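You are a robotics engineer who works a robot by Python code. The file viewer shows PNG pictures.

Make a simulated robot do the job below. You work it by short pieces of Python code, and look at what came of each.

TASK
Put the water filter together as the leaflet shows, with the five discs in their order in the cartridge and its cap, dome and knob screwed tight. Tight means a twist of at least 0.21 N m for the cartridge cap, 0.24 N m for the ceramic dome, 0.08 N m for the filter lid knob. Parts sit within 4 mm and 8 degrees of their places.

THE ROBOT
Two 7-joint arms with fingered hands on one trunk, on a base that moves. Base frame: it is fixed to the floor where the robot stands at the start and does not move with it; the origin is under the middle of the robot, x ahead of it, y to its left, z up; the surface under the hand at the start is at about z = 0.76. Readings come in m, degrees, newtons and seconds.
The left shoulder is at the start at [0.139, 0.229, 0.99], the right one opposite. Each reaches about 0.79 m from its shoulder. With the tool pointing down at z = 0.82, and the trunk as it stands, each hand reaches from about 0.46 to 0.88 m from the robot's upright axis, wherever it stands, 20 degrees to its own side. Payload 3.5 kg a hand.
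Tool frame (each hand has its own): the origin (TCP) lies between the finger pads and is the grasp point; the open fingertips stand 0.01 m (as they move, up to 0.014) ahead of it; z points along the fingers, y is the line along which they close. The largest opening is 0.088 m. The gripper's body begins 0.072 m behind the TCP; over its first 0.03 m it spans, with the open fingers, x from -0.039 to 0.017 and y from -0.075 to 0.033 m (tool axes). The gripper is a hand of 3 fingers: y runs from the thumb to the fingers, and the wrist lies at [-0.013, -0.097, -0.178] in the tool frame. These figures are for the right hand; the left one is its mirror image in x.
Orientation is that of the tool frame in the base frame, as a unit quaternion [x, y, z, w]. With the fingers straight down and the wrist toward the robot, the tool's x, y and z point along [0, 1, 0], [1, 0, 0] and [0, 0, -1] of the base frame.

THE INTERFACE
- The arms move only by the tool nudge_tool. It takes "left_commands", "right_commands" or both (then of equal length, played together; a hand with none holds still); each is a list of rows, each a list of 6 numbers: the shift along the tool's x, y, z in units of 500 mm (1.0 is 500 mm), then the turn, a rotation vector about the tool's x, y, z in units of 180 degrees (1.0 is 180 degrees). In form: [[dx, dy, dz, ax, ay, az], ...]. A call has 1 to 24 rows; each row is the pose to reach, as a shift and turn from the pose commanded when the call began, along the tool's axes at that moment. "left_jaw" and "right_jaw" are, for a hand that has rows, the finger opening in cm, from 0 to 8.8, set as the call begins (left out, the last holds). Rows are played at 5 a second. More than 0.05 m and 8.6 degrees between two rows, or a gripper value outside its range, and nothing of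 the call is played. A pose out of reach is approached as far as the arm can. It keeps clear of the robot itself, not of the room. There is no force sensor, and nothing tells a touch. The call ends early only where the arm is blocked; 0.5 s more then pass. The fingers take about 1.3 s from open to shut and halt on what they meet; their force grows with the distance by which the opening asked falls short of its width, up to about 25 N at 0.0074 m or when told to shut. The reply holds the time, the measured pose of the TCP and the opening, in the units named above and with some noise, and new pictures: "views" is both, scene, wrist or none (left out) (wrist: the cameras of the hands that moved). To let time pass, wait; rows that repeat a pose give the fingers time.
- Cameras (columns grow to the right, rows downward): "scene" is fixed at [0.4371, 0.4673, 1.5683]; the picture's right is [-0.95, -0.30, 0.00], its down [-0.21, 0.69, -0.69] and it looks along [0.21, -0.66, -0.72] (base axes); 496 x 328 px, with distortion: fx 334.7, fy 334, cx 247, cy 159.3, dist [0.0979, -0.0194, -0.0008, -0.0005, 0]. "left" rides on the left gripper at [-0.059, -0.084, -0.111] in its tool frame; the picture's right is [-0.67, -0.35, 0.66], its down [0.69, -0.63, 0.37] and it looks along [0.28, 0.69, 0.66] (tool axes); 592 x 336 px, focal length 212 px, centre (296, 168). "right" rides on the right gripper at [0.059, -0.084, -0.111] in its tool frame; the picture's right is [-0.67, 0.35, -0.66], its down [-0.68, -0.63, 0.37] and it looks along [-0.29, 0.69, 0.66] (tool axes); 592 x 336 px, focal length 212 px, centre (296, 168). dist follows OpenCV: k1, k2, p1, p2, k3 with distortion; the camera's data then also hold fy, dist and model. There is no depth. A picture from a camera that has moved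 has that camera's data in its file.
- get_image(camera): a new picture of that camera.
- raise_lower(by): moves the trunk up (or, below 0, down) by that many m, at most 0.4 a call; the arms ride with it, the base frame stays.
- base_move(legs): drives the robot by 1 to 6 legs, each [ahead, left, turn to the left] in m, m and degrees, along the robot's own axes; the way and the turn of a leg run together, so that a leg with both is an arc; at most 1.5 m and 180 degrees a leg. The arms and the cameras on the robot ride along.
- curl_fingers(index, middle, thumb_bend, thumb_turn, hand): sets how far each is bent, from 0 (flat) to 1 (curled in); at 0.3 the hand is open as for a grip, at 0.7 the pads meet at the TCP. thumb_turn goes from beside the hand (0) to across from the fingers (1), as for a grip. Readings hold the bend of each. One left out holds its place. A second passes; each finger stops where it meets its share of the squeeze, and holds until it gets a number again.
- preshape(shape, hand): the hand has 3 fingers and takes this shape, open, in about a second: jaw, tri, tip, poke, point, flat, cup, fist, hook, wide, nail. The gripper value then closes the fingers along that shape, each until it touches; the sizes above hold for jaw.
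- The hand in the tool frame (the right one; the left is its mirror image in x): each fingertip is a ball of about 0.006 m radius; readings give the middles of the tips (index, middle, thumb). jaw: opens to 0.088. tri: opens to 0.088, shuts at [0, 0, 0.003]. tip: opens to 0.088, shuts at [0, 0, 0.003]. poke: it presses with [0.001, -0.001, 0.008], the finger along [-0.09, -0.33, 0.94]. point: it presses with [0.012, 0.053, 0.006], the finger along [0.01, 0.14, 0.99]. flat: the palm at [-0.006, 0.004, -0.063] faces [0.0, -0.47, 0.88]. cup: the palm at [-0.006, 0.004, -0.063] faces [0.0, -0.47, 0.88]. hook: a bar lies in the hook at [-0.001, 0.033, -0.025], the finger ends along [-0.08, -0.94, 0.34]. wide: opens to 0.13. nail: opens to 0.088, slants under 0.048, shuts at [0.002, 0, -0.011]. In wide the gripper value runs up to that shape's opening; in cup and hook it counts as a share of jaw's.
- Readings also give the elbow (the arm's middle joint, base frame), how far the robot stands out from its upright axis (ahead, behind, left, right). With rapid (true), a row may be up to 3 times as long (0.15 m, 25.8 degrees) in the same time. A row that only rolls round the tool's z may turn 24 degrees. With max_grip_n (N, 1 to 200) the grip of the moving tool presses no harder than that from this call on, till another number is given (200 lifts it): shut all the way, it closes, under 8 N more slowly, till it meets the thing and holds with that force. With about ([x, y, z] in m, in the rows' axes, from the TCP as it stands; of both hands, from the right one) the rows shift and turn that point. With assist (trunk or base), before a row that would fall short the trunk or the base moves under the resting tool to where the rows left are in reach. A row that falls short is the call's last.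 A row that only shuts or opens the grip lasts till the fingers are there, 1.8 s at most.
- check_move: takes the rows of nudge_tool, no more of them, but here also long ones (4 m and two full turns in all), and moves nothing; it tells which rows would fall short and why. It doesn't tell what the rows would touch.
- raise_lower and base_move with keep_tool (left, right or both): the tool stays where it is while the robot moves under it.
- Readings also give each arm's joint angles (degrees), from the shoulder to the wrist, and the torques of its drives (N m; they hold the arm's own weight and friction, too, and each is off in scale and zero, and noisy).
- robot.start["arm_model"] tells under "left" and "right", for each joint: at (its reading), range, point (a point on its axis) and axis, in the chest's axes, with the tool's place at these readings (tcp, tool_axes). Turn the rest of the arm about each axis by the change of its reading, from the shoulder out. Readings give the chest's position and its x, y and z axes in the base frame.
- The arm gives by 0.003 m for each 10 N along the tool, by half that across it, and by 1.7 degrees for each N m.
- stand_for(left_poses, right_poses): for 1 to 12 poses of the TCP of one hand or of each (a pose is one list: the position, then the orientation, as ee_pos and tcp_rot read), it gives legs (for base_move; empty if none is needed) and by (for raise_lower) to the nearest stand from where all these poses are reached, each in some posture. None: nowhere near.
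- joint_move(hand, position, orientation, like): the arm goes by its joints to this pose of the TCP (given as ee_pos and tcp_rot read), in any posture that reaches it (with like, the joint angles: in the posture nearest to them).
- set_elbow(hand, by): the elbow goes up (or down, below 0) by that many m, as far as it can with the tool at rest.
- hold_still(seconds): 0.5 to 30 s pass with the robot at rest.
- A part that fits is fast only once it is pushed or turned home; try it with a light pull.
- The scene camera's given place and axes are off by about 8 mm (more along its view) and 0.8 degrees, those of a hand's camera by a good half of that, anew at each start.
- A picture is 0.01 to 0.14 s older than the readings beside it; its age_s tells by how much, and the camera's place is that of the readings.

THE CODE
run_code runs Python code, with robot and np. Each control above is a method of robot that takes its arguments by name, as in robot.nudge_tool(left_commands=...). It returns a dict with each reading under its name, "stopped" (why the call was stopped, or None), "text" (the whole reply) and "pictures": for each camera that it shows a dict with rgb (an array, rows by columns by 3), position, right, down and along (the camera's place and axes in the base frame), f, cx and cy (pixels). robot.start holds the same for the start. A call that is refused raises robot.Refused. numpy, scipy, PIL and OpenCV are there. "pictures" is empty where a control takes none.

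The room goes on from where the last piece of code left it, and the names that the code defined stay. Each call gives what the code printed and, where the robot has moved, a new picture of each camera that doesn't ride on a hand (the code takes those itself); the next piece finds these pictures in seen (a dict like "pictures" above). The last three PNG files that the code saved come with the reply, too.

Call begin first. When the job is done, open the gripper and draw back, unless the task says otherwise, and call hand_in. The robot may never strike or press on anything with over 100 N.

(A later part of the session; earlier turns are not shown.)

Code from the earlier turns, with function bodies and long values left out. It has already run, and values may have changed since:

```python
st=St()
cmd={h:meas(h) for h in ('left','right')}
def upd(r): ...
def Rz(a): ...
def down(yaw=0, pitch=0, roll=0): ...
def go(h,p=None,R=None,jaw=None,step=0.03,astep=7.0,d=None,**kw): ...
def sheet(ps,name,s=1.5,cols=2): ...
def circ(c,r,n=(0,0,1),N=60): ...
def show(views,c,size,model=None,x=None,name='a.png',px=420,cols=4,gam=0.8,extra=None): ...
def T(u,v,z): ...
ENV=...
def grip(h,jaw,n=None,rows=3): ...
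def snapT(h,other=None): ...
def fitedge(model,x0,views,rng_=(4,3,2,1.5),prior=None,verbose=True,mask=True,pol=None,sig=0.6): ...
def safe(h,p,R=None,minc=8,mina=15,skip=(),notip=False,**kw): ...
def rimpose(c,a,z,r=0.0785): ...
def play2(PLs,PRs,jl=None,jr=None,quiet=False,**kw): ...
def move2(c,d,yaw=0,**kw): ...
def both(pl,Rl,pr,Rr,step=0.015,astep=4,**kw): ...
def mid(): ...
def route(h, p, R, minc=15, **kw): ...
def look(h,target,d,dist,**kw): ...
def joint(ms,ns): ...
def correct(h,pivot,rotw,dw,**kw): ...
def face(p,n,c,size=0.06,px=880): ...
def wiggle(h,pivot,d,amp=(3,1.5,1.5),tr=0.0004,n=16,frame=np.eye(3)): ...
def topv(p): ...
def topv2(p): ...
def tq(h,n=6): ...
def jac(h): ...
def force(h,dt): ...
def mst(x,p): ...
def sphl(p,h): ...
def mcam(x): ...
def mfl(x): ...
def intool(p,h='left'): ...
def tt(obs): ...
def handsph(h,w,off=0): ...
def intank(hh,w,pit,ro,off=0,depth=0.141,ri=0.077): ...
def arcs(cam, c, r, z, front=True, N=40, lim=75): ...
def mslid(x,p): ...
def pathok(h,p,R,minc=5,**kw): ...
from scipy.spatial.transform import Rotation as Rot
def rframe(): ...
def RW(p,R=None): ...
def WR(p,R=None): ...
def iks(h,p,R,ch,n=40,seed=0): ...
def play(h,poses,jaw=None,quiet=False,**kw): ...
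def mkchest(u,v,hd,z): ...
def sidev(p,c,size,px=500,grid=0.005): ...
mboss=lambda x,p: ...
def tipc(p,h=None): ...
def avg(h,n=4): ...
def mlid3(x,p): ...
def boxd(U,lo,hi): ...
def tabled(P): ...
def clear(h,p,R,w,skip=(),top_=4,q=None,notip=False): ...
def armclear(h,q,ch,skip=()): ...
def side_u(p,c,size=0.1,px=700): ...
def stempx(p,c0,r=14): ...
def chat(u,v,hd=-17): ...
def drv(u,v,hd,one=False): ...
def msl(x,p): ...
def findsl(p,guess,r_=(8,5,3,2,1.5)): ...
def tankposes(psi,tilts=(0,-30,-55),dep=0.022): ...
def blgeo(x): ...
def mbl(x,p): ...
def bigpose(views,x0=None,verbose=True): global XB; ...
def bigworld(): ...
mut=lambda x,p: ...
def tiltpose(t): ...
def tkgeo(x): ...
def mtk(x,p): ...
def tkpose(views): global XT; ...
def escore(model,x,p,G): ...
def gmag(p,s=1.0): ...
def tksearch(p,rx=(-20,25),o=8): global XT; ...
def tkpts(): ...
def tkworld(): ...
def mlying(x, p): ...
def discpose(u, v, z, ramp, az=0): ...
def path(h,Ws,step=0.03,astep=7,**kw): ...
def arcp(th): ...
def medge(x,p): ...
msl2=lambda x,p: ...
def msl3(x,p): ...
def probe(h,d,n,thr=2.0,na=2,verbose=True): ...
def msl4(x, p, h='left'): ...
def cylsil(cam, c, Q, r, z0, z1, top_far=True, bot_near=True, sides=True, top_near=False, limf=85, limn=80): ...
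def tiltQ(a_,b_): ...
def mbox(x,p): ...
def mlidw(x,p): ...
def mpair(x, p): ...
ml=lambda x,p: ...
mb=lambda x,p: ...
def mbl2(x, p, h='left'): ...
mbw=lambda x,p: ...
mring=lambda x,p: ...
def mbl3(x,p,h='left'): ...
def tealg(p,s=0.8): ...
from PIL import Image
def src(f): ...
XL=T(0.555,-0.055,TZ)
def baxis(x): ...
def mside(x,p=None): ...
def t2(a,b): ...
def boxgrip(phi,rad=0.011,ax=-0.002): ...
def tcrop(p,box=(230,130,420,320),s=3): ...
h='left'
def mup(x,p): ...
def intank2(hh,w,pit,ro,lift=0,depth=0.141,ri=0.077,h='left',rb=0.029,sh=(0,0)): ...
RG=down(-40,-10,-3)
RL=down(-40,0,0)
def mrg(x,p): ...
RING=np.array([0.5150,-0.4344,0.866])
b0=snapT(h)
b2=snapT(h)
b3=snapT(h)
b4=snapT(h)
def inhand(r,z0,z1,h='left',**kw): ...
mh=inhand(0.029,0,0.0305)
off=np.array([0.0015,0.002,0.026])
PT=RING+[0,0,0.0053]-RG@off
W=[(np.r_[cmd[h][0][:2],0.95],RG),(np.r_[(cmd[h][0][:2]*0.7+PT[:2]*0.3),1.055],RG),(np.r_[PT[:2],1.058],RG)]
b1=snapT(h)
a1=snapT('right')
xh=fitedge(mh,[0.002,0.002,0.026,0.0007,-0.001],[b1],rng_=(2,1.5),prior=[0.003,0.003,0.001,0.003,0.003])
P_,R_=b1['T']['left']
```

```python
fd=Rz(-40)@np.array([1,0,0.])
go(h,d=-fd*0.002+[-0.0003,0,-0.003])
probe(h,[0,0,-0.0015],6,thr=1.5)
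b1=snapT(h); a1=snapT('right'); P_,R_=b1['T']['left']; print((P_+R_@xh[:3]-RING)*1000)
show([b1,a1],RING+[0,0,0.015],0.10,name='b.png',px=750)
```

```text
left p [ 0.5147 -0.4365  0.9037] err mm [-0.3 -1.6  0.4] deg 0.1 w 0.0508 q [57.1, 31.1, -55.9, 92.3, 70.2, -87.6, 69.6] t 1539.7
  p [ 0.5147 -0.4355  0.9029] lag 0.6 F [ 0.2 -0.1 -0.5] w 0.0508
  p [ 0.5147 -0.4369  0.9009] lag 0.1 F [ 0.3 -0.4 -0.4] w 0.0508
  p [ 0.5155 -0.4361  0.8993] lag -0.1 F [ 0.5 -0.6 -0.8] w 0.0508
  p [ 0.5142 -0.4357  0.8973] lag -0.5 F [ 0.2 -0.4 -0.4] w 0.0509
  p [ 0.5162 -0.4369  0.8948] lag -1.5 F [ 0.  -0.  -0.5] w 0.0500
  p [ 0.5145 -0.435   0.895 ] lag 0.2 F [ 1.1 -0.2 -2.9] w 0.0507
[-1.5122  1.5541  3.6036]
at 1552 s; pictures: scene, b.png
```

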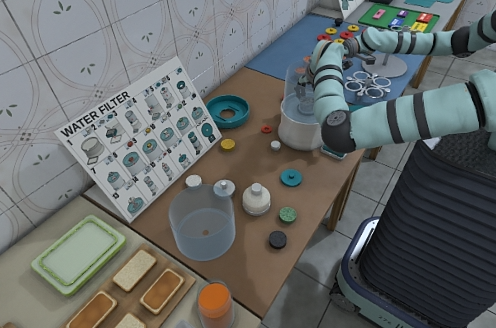

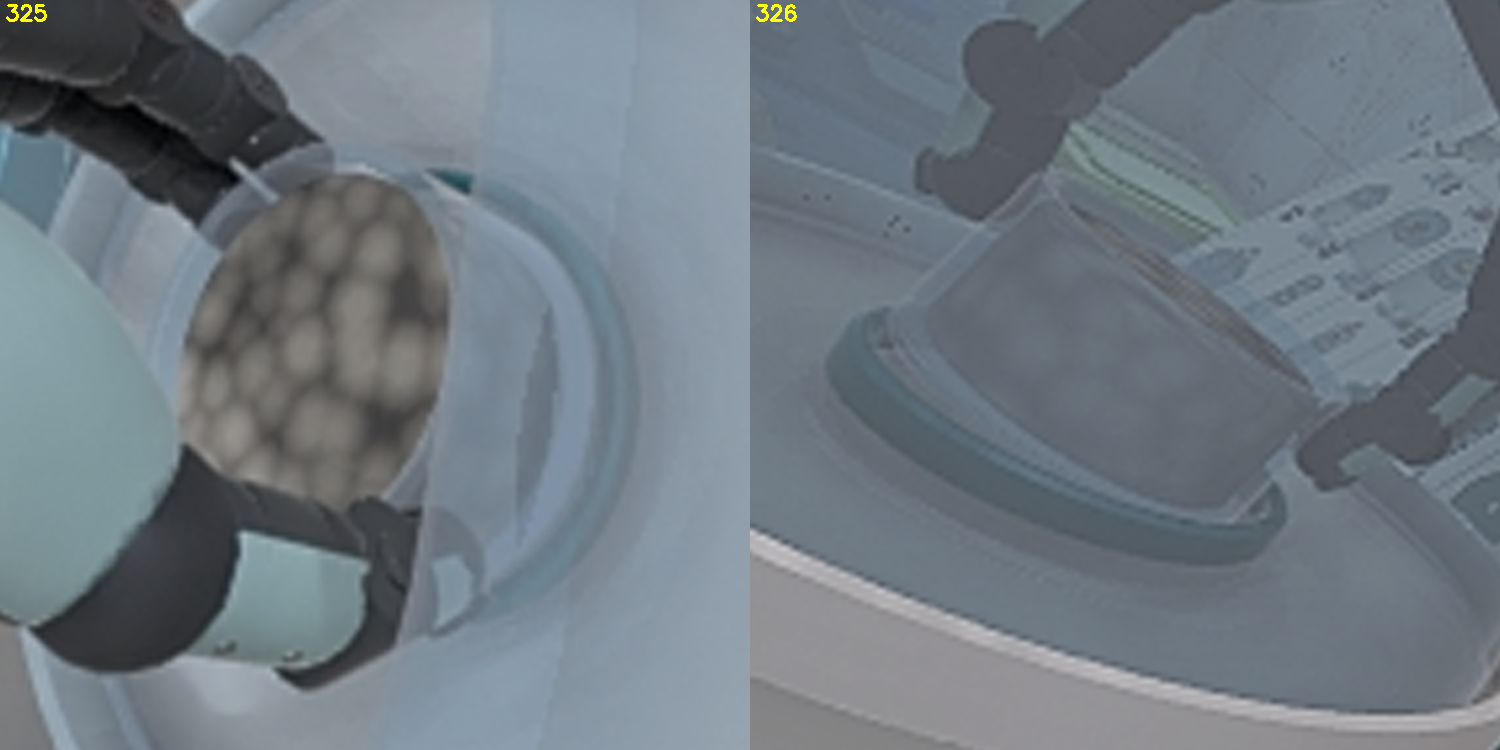

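```python
go(h,d=fd*0.0018+[0,-0.0003,0.0003])
grip(h,5.4); grip(h,6.0); grip(h,6.5)
b1=snapT(h); a1=snapT('right')
show([b1,a1],RING+[0,0,0.015],0.10,name='b.png',px=750)
```

```text
left p [ 0.5164 -0.4368  0.8956] err mm [-0.  -0.5  1. ] deg 0.1 w 0.0508 q [56.6, 30.4, -56.2, 90.9, 69.0, -86.2, 68.6] t 1552.2
left p [ 0.5167 -0.4373  0.8946] err mm [ 0.3 -1.   0. ] deg 0.1 w 0.0541 q [56.5, 30.4, -56.2, 90.9, 69.0, -86.1, 68.6] t 1552.9
   tips [[-0.0067, 0.0326, 0.0036], [0.0067, 0.0341, 0.0029], [0.0, -0.0339, 0.0025]] bend [0.45, 0.45, 0.46, 0.99]
left p [ 0.5167 -0.4374  0.8948] err mm [ 0.3 -1.1  0.2] deg 0.1 w 0.0597 q [56.6, 30.4, -56.2, 90.9, 69.0, -86.2, 68.6] t 1553.9
   tips [[-0.0071, 0.0358, 0.0027], [0.0068, 0.0363, 0.0032], [0.0, -0.037, 0.0019]] bend [0.43, 0.43, 0.43, 0.99]
left p [ 0.5167 -0.4374  0.8947] err mm [ 0.3 -1.1  0.1] deg 0.1 w 0.0638 q [56.6, 30.4, -56.2, 90.9, 69.0, -86.2, 68.6] t 1554.9
   tips [[-0.0073, 0.0385, 0.0031], [0.0064, 0.0393, 0.003], [0.0, -0.0389, 0.0022]] bend [0.4, 0.4, 0.42, 0.99]
at 1556 s; pictures: scene, b.png
```

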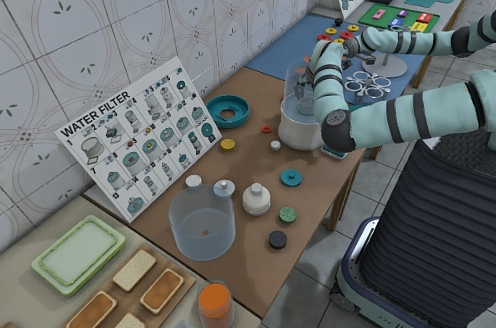

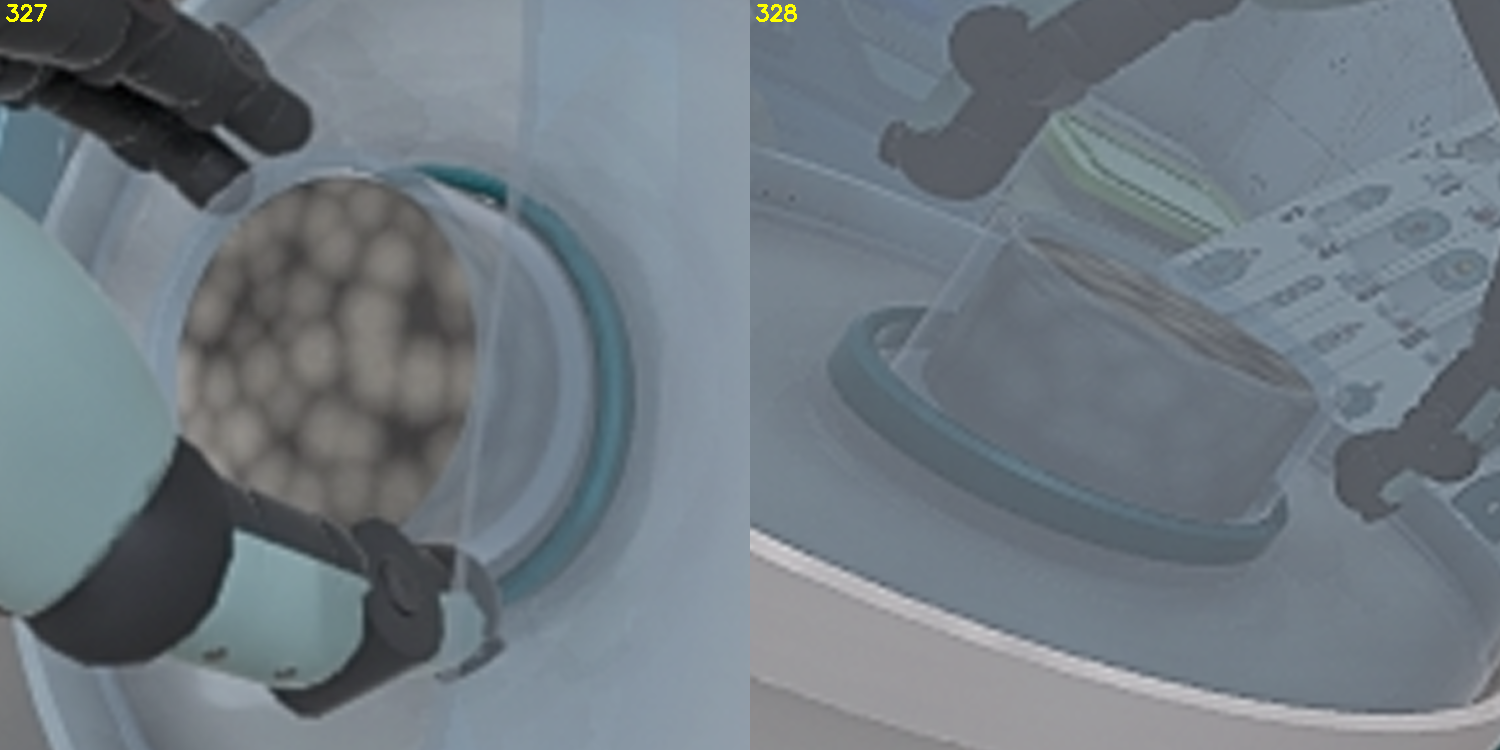

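```python
ENV.pop('sbox',None)
go(h,d=[-0.0008,0.0007,0.025],step=0.008)
RK=down(-40,-4,0)
go(h,RING+[0,0,0.085],RK,step=0.012,jaw=4.0)
b1=snapT(h); a1=snapT('right')
xbx=fitedge(mup,np.r_[RING[:2],0.866],[b1],rng_=(2,1.5),prior=[0.01,0.01,0.0005])
im1=show([b1,a1],RING+[0,0,0.015],0.10,mup,xbx,name=None,px=500)
go(h,RING+[0,0,0.19],step=0.025)
print(safe(h,XL+[0,0,0.29],RL)); print(safe(h,XL+[0,0,0.06],RL,jaw=3.0))
b2=snapT(h); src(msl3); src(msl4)
im2=show([b2],XL+[0,0,0.01],0.10,name=None,px=500,extra=[circ(XL+[0,0,0.0085],0.0323),circ(XL+[0,0,0.0185],0.0075)])
Image.fromarray(np.hstack([im1,im2])).save('a.png')
```

```text
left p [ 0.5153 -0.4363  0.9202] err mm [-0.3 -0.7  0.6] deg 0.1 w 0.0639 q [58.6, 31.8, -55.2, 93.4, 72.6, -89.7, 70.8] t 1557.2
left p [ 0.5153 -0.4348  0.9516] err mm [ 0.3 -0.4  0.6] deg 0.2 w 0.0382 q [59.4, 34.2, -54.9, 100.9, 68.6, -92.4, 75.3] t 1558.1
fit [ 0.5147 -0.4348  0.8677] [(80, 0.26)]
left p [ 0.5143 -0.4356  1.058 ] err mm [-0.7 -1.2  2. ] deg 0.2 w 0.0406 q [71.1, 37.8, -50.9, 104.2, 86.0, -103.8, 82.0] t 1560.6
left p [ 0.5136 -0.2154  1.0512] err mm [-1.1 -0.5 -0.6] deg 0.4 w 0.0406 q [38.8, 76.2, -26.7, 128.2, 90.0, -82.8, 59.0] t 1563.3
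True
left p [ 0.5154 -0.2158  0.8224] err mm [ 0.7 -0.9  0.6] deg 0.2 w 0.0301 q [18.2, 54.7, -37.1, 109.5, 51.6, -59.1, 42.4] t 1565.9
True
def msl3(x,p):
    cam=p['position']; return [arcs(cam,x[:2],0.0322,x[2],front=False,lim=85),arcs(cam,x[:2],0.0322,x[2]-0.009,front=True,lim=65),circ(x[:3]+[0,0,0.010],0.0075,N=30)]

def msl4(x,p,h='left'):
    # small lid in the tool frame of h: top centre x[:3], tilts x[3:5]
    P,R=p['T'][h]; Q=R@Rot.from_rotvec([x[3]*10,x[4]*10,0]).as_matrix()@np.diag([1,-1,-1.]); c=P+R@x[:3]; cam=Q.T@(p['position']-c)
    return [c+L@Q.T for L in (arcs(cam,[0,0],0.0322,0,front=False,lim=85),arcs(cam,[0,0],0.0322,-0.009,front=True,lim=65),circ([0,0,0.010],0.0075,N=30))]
at 1566 s; pictures: scene, a.png
```

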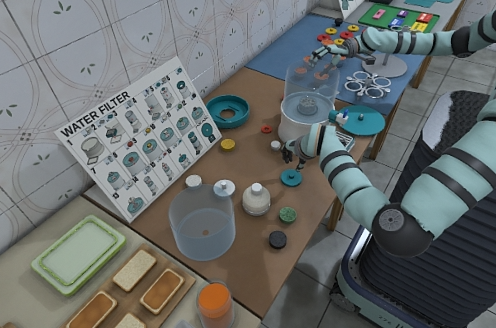

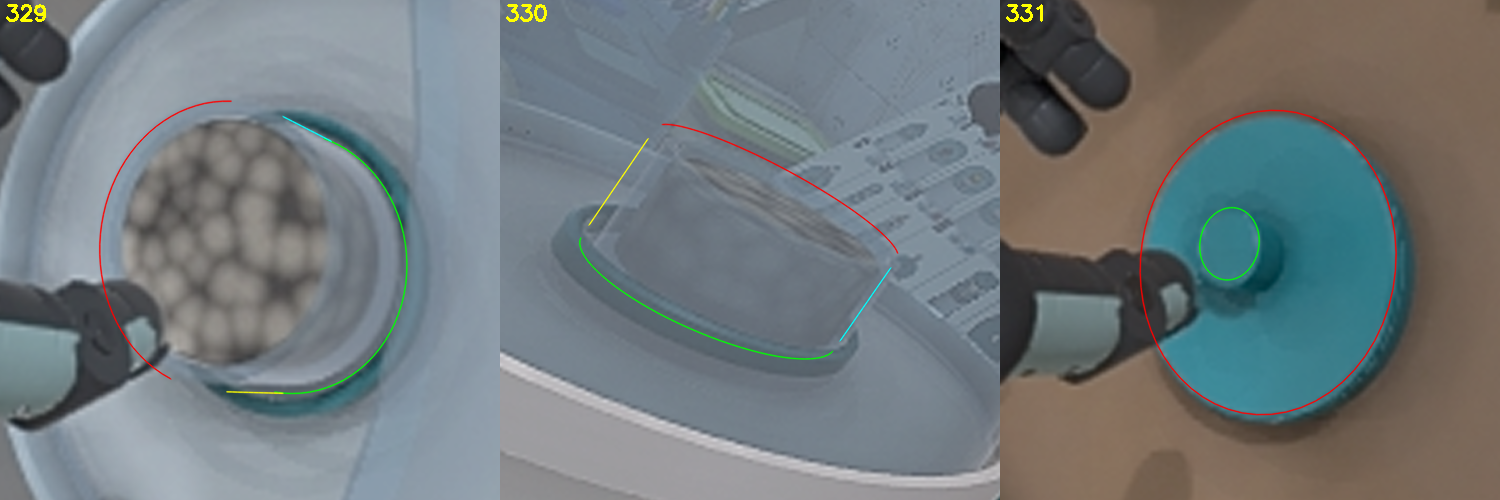

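```python
xl=fitedge(msl3,np.r_[XL[:2]+[-0.001,0],0.7712],[b2],rng_=(3,2,1.5),prior=[0.01,0.01,0.0003],pol=[-1,.5,.5])
PL=np.r_[xl[:2],0.7705]
go(h,PL+[0,0.0007,0.018],RL,step=0.012)
p_,_,_=avg(h,2); e=PL[:2]-p_[:2]; print('err',e*1000)
go(h,d=[e[0]*0.8,e[1]*0.8,-0.004])
probe(h,[0,0,-0.001],4,thr=1.5)
b3=snapT(h); show([b2,b3],PL,0.09,msl3,xl,name='a.png',px=600)
```

```text
fit [ 0.5151 -0.2139  0.7694] [(85, 0.24)]
left p [ 0.5152 -0.2165  0.7887] err mm [ 0.1 -3.3  0.2] deg 0.2 w 0.0301 q [17.0, 51.8, -38.7, 104.0, 47.9, -54.0, 39.0] t 1567.4
err [-0.1985  2.4376]
left p [ 0.5147 -0.2131  0.7858] err mm [-0.2 -1.8  1.3] deg 0.4 w 0.0301 q [16.7, 51.7, -38.8, 103.3, 47.5, -53.0, 38.4] t 1569.1
  p [ 0.5145 -0.2135  0.7853] lag 0.4 F [-0.1  0.1  0.3] w 0.0301
  p [ 0.5147 -0.2134  0.784 ] lag 0.1 F [-0.5  0.3  0.7] w 0.0301
  p [ 0.5147 -0.2131  0.7825] lag -0.4 F [ 0.1  0.1 -0.2] w 0.0301
  p [ 0.5141 -0.2126  0.7811] lag -0.8 F [-0.3  0.1  0.3] w 0.0301
at 1577 s; pictures: scene, a.png
```

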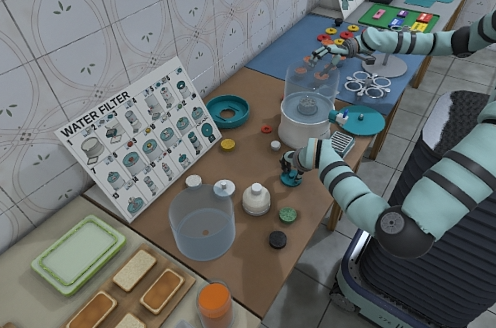

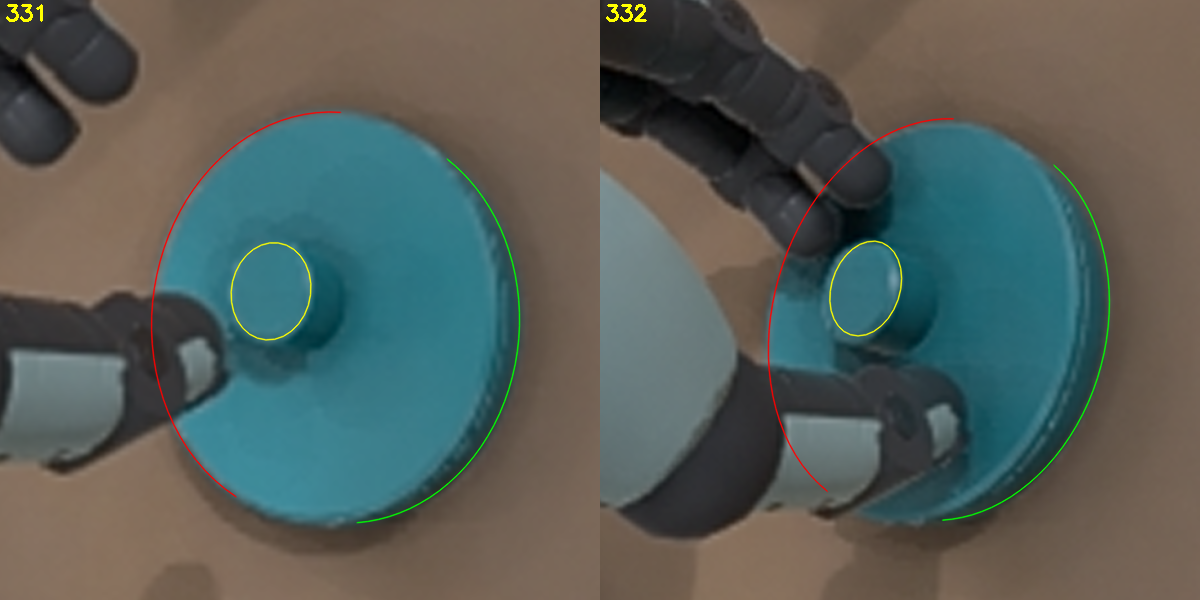

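```python
probe(h,[0,0,-0.001],3,thr=1.5)
go(h,d=[0,0,0.0012])
grip(h,1.6); grip(h,0.8)
go(h,d=[0,0,0.012],step=0.004)
b1=snapT(h); upd(robot.hold_still(seconds=3)); b2=snapT(h); print(st.r['left_grip_width'],st.r['left_fingertips'])
for b_ in (b1,b2): xk=fitedge(msl4,[0,0,0.010,0,0],[b_],rng_=(3,2,1.5),prior=[0.005,0.005,0.002,0.01,0.01],pol=[-1,.5,.5])
show([b1,b2],cmd[h][0]-[0,0,0.01],0.09,msl4,xk,name='a.png',px=600)
```

```text
p [ 0.5144 -0.2123  0.7803] lag 0.2 F [ 0.1  0.1 -0.2] w 0.0301
  p [ 0.5147 -0.2129  0.7792] lag 0.1 F [-0.2  0.7 -0.9] w 0.0304
  p [ 0.5148 -0.2132  0.7796] lag 1.4 F [-0.9  0.4 -3.9] w 0.0285
left p [ 0.5146 -0.213   0.7793] err mm [-0.3 -1.7  0.6] deg 0.2 w 0.0312 q [16.6, 51.2, -39.0, 102.5, 46.9, -52.2, 37.9] t 1583.4
left p [ 0.5146 -0.2127  0.7788] err mm [-0.3 -1.4  0.1] deg 0.2 w 0.0179 q [16.6, 51.1, -39.0, 102.4, 46.9, -52.2, 37.8] t 1584.5
   tips [[-0.0069, 0.0109, 0.002], [0.0082, 0.012, 0.0026], [-0.0005, -0.0094, -0.0006]] bend [0.67, 0.66, 0.62, 1.0]
left p [ 0.5144 -0.2128  0.7789] err mm [-0.5 -1.5  0.2] deg 0.2 w 0.0116 q [16.6, 51.2, -39.0, 102.4, 46.9, -52.1, 37.8] t 1585.8
   tips [[-0.0075, 0.0101, 0.0024], [0.0086, 0.011, 0.003], [-0.0015, -0.0087, 0.0012]] bend [0.67, 0.66, 0.65, 1.0]
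left p [ 0.515  -0.2123  0.7897] err mm [ 0.1 -1.  -1. ] deg 0.2 w 0.0117 q [16.8, 52.2, -38.4, 104.5, 48.1, -54.0, 39.0] t 1586.9
0.0123 [[-0.008, 0.0104, 0.0021], [0.0067, 0.0109, 0.0029], [-0.0002, -0.0105, 0.001]]
fit [ 0.0018  0.0022  0.009   0.0019 -0.004 ] [(54, 0.12)]
fit [ 0.0014  0.002   0.0086  0.0009 -0.0043] [(55, 0.1)]
at 1591 s; pictures: scene, a.png
```

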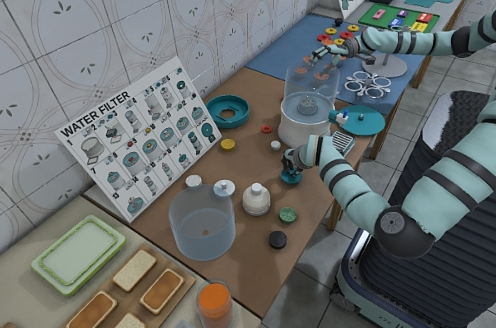

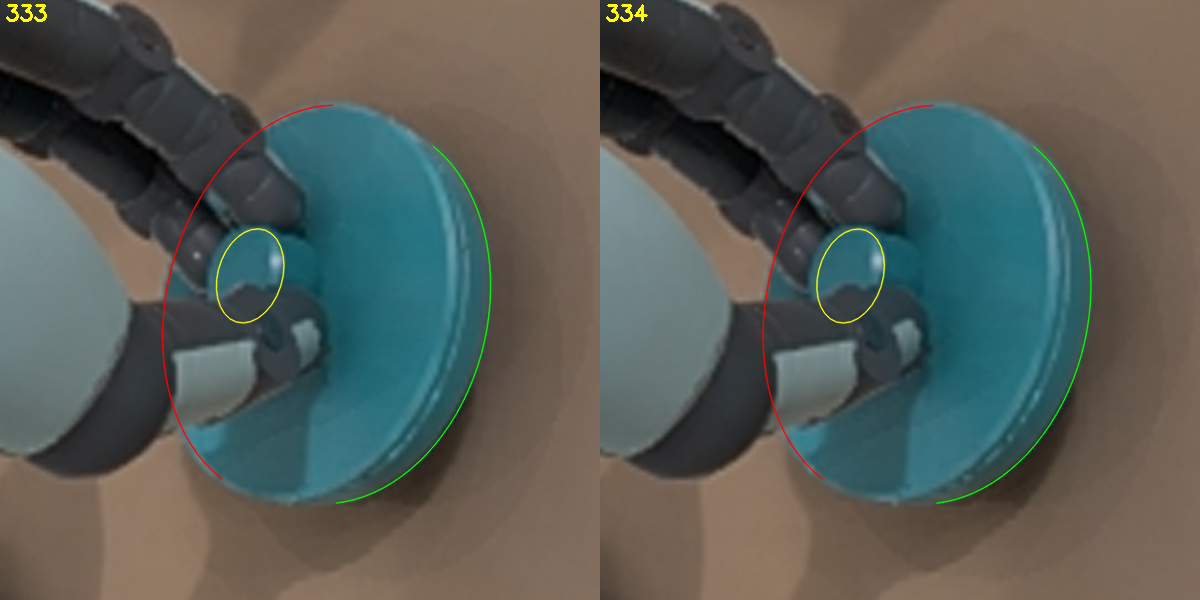

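```python
BX=np.array([0.5149,-0.4347,0.8965])
def lidpose(R,up=0,x=None):
    x=xk if x is None else x
    return BX+[0,0,0.003+up]-R@x[:3]
for pit in (0,-2,-3,-4):
    print(pit,[(ro,clear(h,lidpose(down(-40,pit,ro)),down(-40,pit,ro),0.012,top_=1,skip=('stand',))) for ro in (-2,0,2)])
def lidtilt(R,x):
    Q=R@Rot.from_rotvec([x[3]*10,x[4]*10,0]).as_matrix()@np.diag([1,-1,-1.]); return np.degrees(Q[:2,2])
print([(ro,lidtilt(down(-40,-3,ro),xk)) for ro in (-2,0,2)])
```

```text
0 [(-2, [(0, 'lower', 'flange')]), (0, [(1, 'lower', 'flange')]), (2, [(1, 'lower', 'flange')])]
-2 [(-2, [(4, 'lower', 'flange')]), (0, [(4, 'lower', 'flange')]), (2, [(5, 'lower', 'flange')])]
-3 [(-2, [(5, 'lower', 'flange')]), (0, [(6, 'lower', 'flange')]), (2, [(7, 'lower', 'flange')])]
-4 [(-2, [(7, 'lower', 'flange')]), (0, [(8, 'lower', 'flange')]), (2, [(9, 'lower', 'flange')])]
[(-2, array([5.5502, 1.1919])), (0, array([ 4.272 , -0.3413])), (2, array([ 2.989 , -1.8745]))]
at 1591 s; pictures: none, as the robot has not moved
```

```python
RK=down(-40,-3,2); PK=lidpose(RK)
W=[(np.r_[cmd[h][0][:2],0.96],RK),(np.r_[(cmd[h][0][:2]*0.75+PK[:2]*0.25),1.04],RK),(np.r_[PK[:2],1.045],RK)]
print([clear(h,*w_,0.012,top_=1,skip=('slid',)) for w_ in W])
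path(h,W,step=0.025); print(st.r['left_grip_width'])
if st.r['left_grip_width']>0.0098:
    go(h,PK+[0,0.001,0.013],step=0.015)
    b1=snapT(h); a1=snapT('right'); print(st.r['left_grip_width'])
    xk=fitedge(msl4,xk,[b1],rng_=(2,1.5),prior=[0.005,0.005,0.001,0.01,0.01],pol=[-1,.5,.5])
    P_,R_=b1['T']['left']; print((P_+R_@xk[:3]-BX)*1000,lidtilt(R_,xk))
    show([b1,a1],BX,0.10,msl4,xk,name='a.png',px=750,extra=[circ(BX,0.029)])
    show([b1,a1],BX,0.10,name='b.png',px=750)
```

```text
[[(109, 'lower', 'finger')], [(75, 'lower', 'finger')], [(66, 'lower', 'tip')]]
left p [ 0.513  -0.4364  1.0461] err mm [ 0.3 -1.4  1.1] deg 0.2 w 0.0122 q [68.8, 36.3, -50.7, 105.2, 82.0, -105.4, 82.3] t 1595.6
0.0122
left p [ 0.5136 -0.4362  0.9218] err mm [ 0.9 -2.2  0.6] deg 0.3 w 0.0122 q [56.1, 32.2, -56.6, 99.7, 61.5, -90.1, 74.3] t 1597.8
0.0122
fit [ 0.0013 -0.0002  0.009   0.0014 -0.0032] [(3, 0.08)]
[-0.8757  0.0626 16.5746] [ 2.6693 -2.5821]
at 1599 s; pictures: scene, a.png, b.png
```

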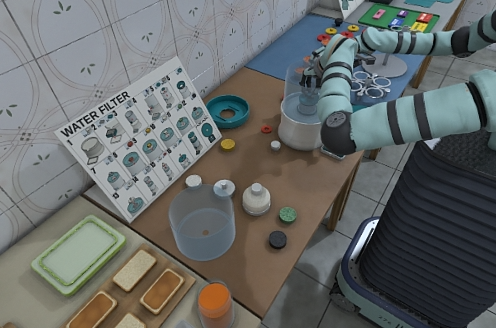

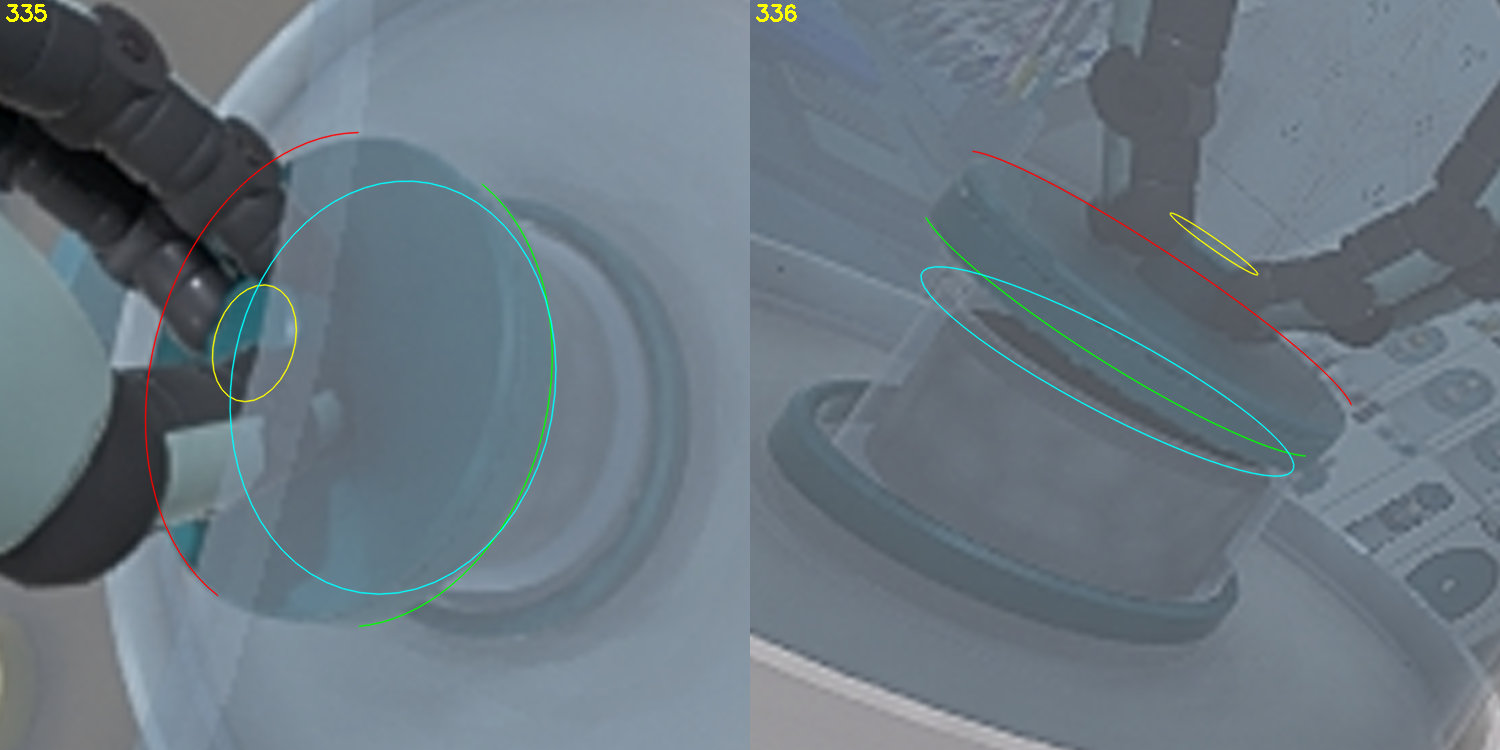

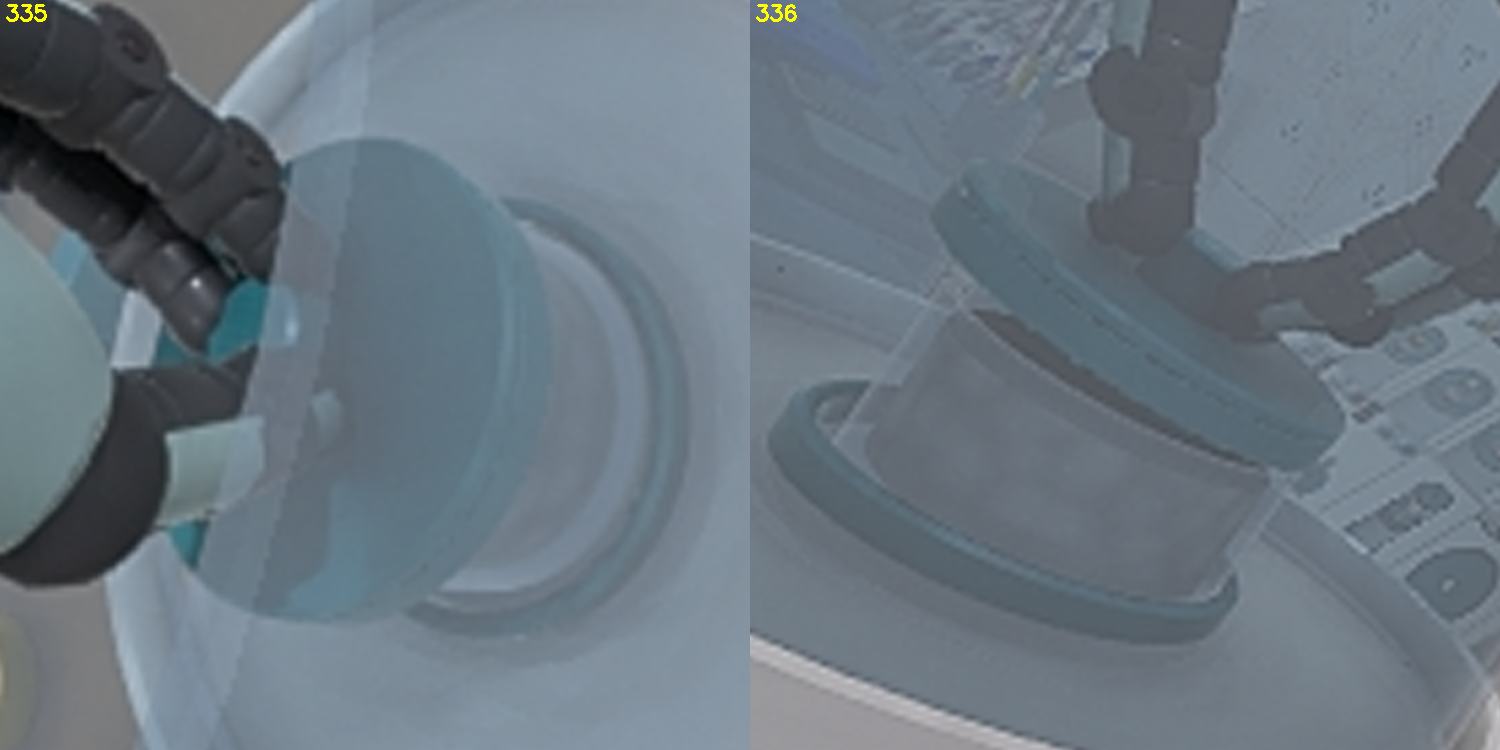

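```python
xk=np.array([0.0014,0.002,0.0086,0.0009,-0.0043])
go(h,d=[0,0,-0.004])
probe(h,[0,0,-0.0015],9,thr=2.5)
b1=snapT(h); a1=snapT('right'); P_,R_=b1['T']['left']; print((P_+R_@xk[:3]-BX)*1000)
show([b1,a1],BX,0.10,name='b.png',px=750)
```

```text
left p [ 0.5134 -0.4369  0.9178] err mm [ 0.7 -2.9  0.6] deg 0.1 w 0.0123 q [55.7, 32.1, -56.7, 99.3, 60.9, -89.3, 73.9] t 1599.4
  p [ 0.5133 -0.436   0.9156] lag -0.8 F [-0.6  0.3  0. ] w 0.0119
  p [ 0.5127 -0.4348  0.9138] lag -1.1 F [0.2 0.  0.4] w 0.0123
  p [ 0.5126 -0.4352  0.9127] lag -0.7 F [ 0.1 -0.2 -0. ] w 0.0122
  p [ 0.5133 -0.4349  0.912 ] lag 0.2 F [-0.2  0.4 -0.5] w 0.0122
  p [ 0.5127 -0.4358  0.911 ] lag 0.7 F [-0.3  0.7 -1.8] w 0.0123
  p [ 0.5134 -0.4353  0.9097] lag 0.8 F [-0.1  0.9 -3.5] w 0.0124
[1.2228 0.0086 4.4728]
at 1611 s; pictures: scene, b.png
```

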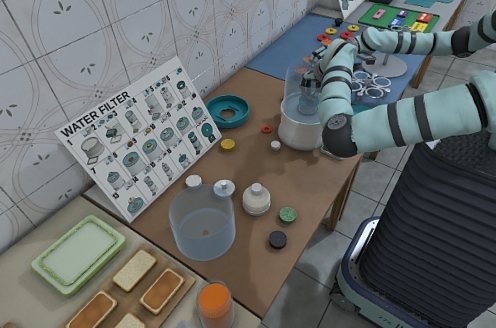

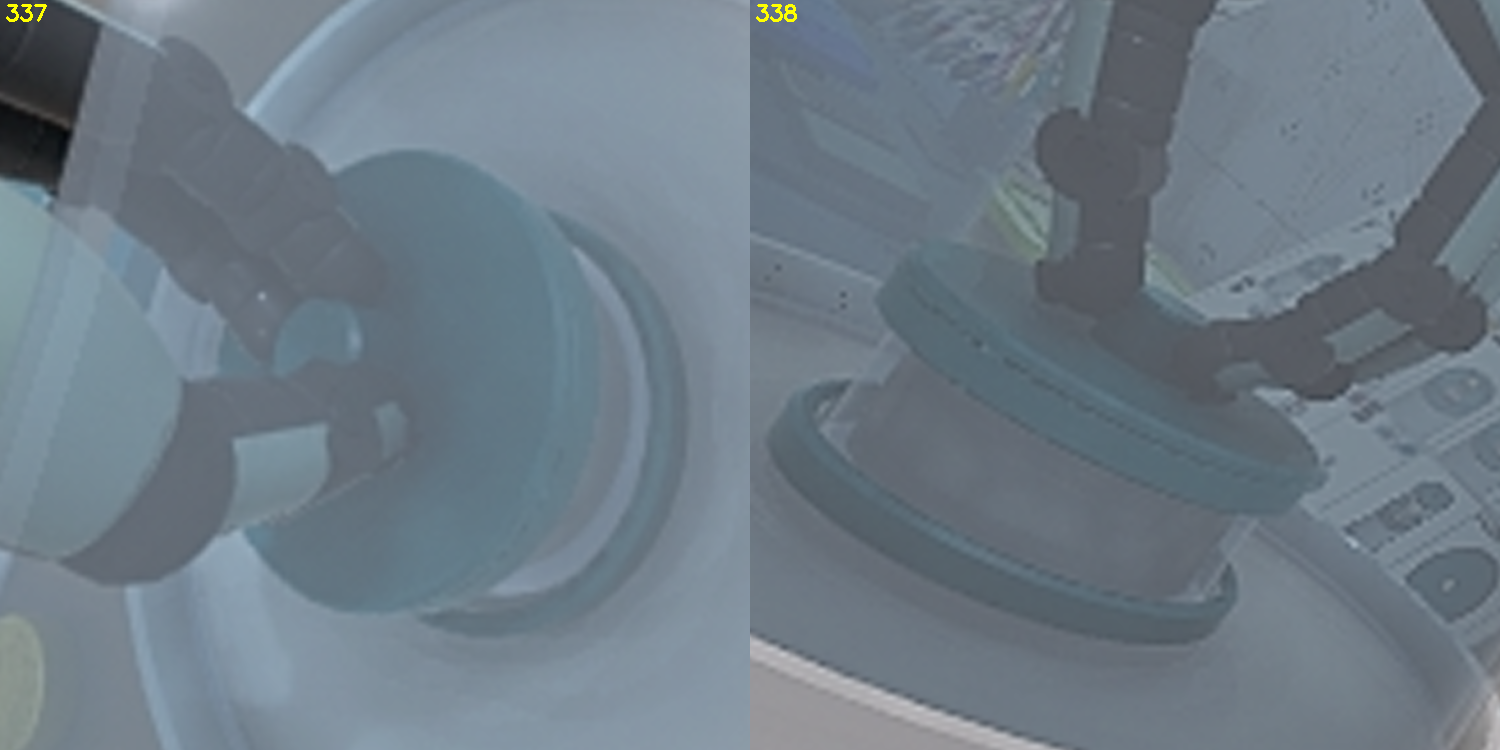

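```python
probe(h,[0,0,-0.0015],7,thr=17)
b1=snapT(h); a1=snapT('right')
p_,_,_=avg(h,2)
go(h,np.r_[cmd[h][0][:2],p_[2]+0.002],step=0.004); grip(h,2.6)
go(h,d=[0,0,0.02],step=0.007)
b2=snapT(h); a2=snapT('right')
show([a1,b2,a2],BX,0.10,name='b.png',px=600,extra=[circ(BX+[0,0,0.003],0.0323)])
```

```text
p [ 0.5135 -0.4362  0.9091] lag 1.0 F [ 0.3 -0.7 -2.9] w 0.0121
  p [ 0.513  -0.4362  0.9094] lag 2.8 F [-0.4 -0.9 -4.4] w 0.0126
  p [ 0.5132 -0.4366  0.9092] lag 4.0 F [-0.9  0.1 -7.3] w 0.0127
  p [ 0.5127 -0.4372  0.9086] lag 5.0 F [-1.7 -0.2 -9.5] w 0.0135
  p [ 0.5129 -0.4374  0.9085] lag 6.4 F [ -0.2  -0.3 -12.9] w 0.0136
  p [ 0.5129 -0.437   0.9083] lag 7.7 F [ -4.4   0.8 -14.1] w 0.0134
  p [ 0.513  -0.4362  0.9077] lag 8.6 F [ -3.6  -0.9 -18.8] w 0.0134
left p [ 0.5128 -0.4358  0.9088] err mm [ 0.1 -1.8 -0.9] deg 0.4 w 0.0123 q [55.0, 31.7, -57.0, 98.8, 59.5, -88.4, 73.5] t 1625.9
left p [ 0.5128 -0.4368  0.9115] err mm [ 0.1 -2.8  1.8] deg 0.3 w 0.0278 q [55.0, 31.7, -57.0, 98.8, 59.6, -88.4, 73.5] t 1627.6
   tips [[-0.0074, 0.0203, 0.0023], [0.0067, 0.019, 0.0045], [-0.0001, -0.02, 0.0024]] bend [0.56, 0.58, 0.58, 1.0]
left p [ 0.5137 -0.4368  0.9312] err mm [ 1.  -2.8  1.5] deg 0.2 w 0.0273 q [56.6, 32.4, -55.9, 100.5, 62.8, -91.5, 74.9] t 1628.6
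at 1630 s; pictures: scene, b.png
```

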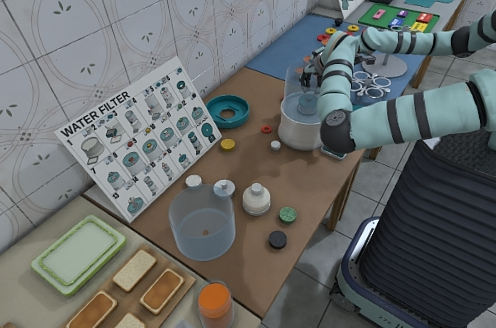

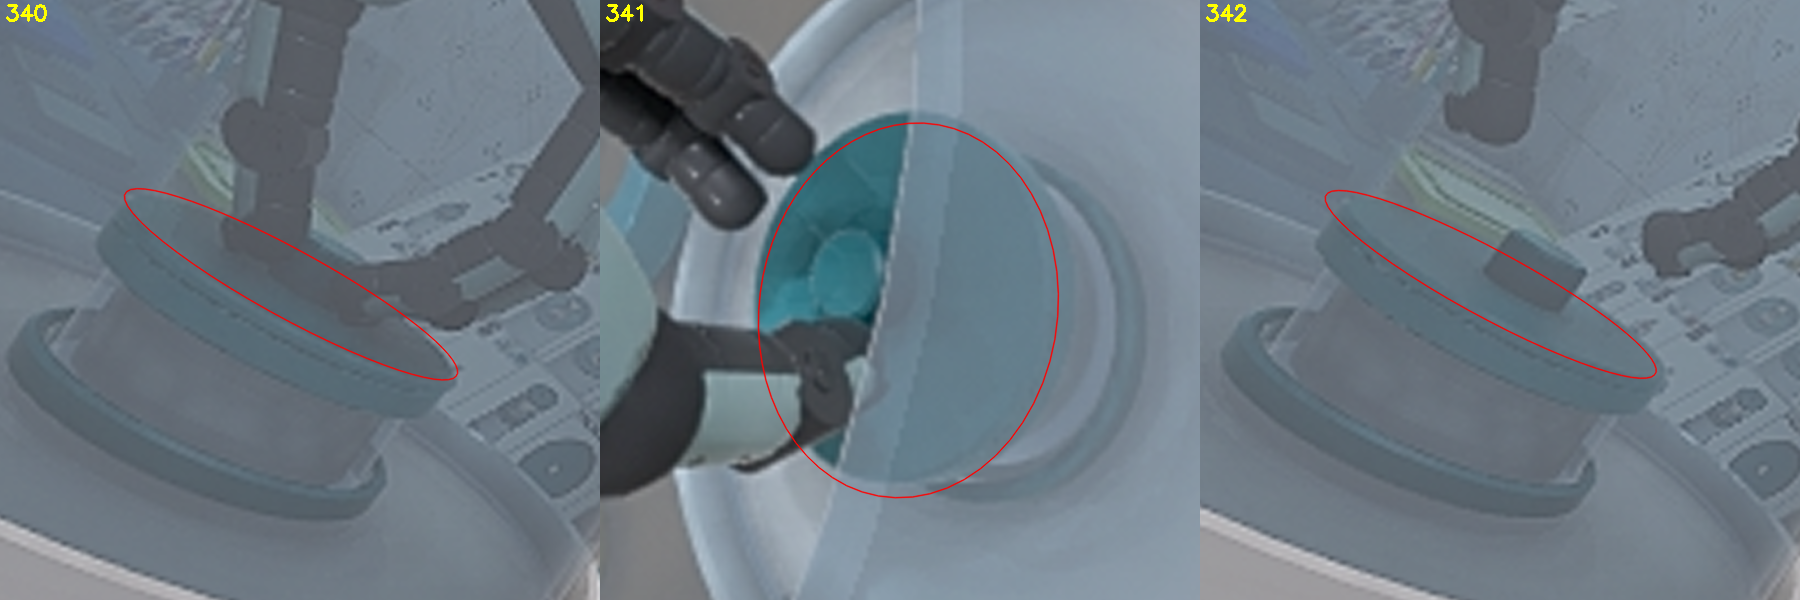

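```python
ENV.pop('slid',None)
go(h,np.r_[BX[:2],0.96],RK,step=0.015)
go(h,np.r_[BX[:2],1.06],RK,step=0.025)
b1=snapT(h); a1=snapT('right')
xl2=fitedge(msl3,np.r_[BX[:2],0.8995],[b1],rng_=(2,1.5),prior=[0.01,0.01,0.0003],pol=[-1,.5,.5])
show([b1,a1],BX,0.2,msl3,xl2,name='a.png',px=700,extra=[circ(np.r_[BX[:2],1.005],0.080),circ(np.r_[BX[:2],0.872],0.0335)])
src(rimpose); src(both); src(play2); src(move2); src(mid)
```

```text
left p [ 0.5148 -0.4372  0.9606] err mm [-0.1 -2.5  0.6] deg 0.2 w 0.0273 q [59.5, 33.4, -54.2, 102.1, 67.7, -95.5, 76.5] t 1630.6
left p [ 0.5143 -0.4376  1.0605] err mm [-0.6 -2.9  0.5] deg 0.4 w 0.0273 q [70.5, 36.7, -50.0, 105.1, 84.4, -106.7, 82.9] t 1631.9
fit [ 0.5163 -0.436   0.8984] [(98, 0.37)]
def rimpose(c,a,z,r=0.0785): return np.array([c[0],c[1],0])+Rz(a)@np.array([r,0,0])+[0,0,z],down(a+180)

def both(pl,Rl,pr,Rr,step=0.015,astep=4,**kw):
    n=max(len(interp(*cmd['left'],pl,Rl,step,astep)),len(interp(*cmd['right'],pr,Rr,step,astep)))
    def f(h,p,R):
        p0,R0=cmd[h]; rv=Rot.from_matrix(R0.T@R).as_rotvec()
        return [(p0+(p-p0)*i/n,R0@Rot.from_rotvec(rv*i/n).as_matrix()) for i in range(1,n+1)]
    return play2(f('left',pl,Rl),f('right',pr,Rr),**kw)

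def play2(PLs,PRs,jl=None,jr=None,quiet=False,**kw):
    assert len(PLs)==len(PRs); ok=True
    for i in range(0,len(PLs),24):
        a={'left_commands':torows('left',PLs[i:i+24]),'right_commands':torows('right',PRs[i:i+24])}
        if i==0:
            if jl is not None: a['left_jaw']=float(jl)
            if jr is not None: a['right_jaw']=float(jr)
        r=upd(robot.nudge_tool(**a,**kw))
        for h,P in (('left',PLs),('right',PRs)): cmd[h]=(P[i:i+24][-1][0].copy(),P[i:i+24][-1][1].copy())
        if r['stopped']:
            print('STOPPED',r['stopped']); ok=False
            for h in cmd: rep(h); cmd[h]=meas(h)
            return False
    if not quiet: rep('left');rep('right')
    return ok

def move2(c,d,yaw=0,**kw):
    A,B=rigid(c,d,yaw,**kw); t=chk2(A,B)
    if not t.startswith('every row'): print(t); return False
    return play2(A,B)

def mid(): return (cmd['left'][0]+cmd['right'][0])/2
at 1633 s; pictures: scene, a.png
```

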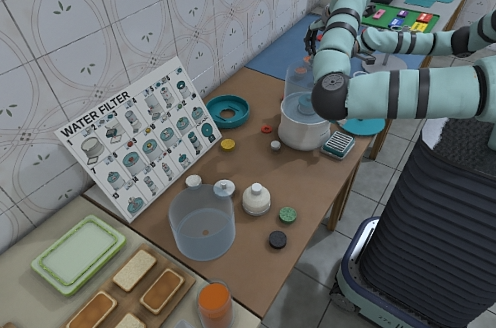

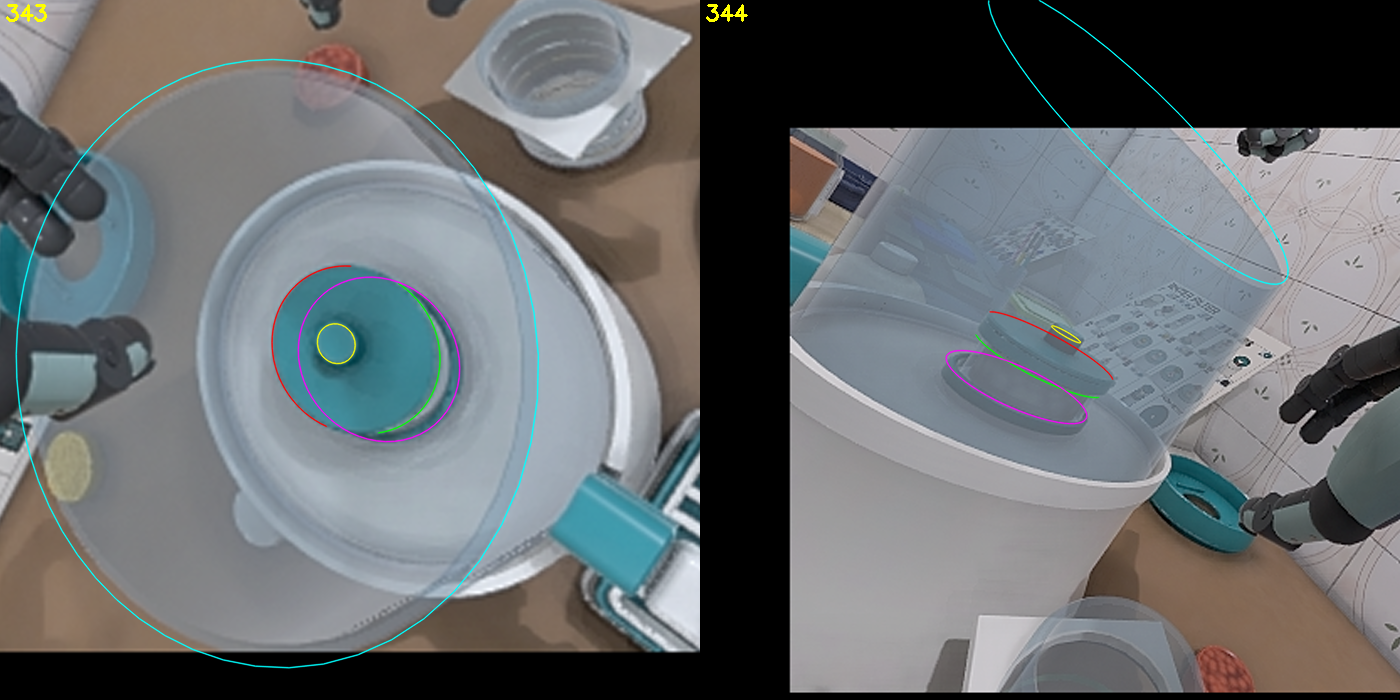

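```python
LTb=b1
XC=np.array([0.8056,-0.4495,0.78])
print(route('right',T(0.45,-0.52,1.07),down(60,0,0)))
VC=[]
for d_,dist in [(T(0.25,0,-1),0.24),(T(0.75,-0.45,-0.3),0.25)]:
    v=look('left',XC,d_,dist,minc=30)
    if v is not None: VC.append(v)
sheet(VC,'a.png',2,1)
```

```text
right p [ 0.2791 -0.63    1.0689] err mm [ 0.8 -1.2 -1.1] deg 0.3 w 0.0399 q [43.2, 90.3, -33.9, 131.6, 130.6, -66.5, -11.7] t 1636.0
True
view [ 0.8002 -0.1332  0.8442] [ 65.  17. -42.  29.  55. -64. 107.] clear 47 gap 358
left p [ 0.7267 -0.3632  0.8437] err mm [ 0.4 -1.9 -0.5] deg 0.2 w 0.0273 q [64.6, 18.9, -46.4, 31.9, 58.0, -65.2, 109.9] t 1641.0
view [ 0.8243 -0.0558  0.8589] [ 52.  34. -68.  49. -47. -36. 137.] clear 50 gap 418
left p [ 0.7707 -0.2953  0.8582] err mm [-1.3 -1.  -0.7] deg 0.2 w 0.0273 q [52.9, 34.9, -71.5, 50.9, -43.1, -37.9, 137.6] t 1644.6
at 1645 s; pictures: scene, a.png
```

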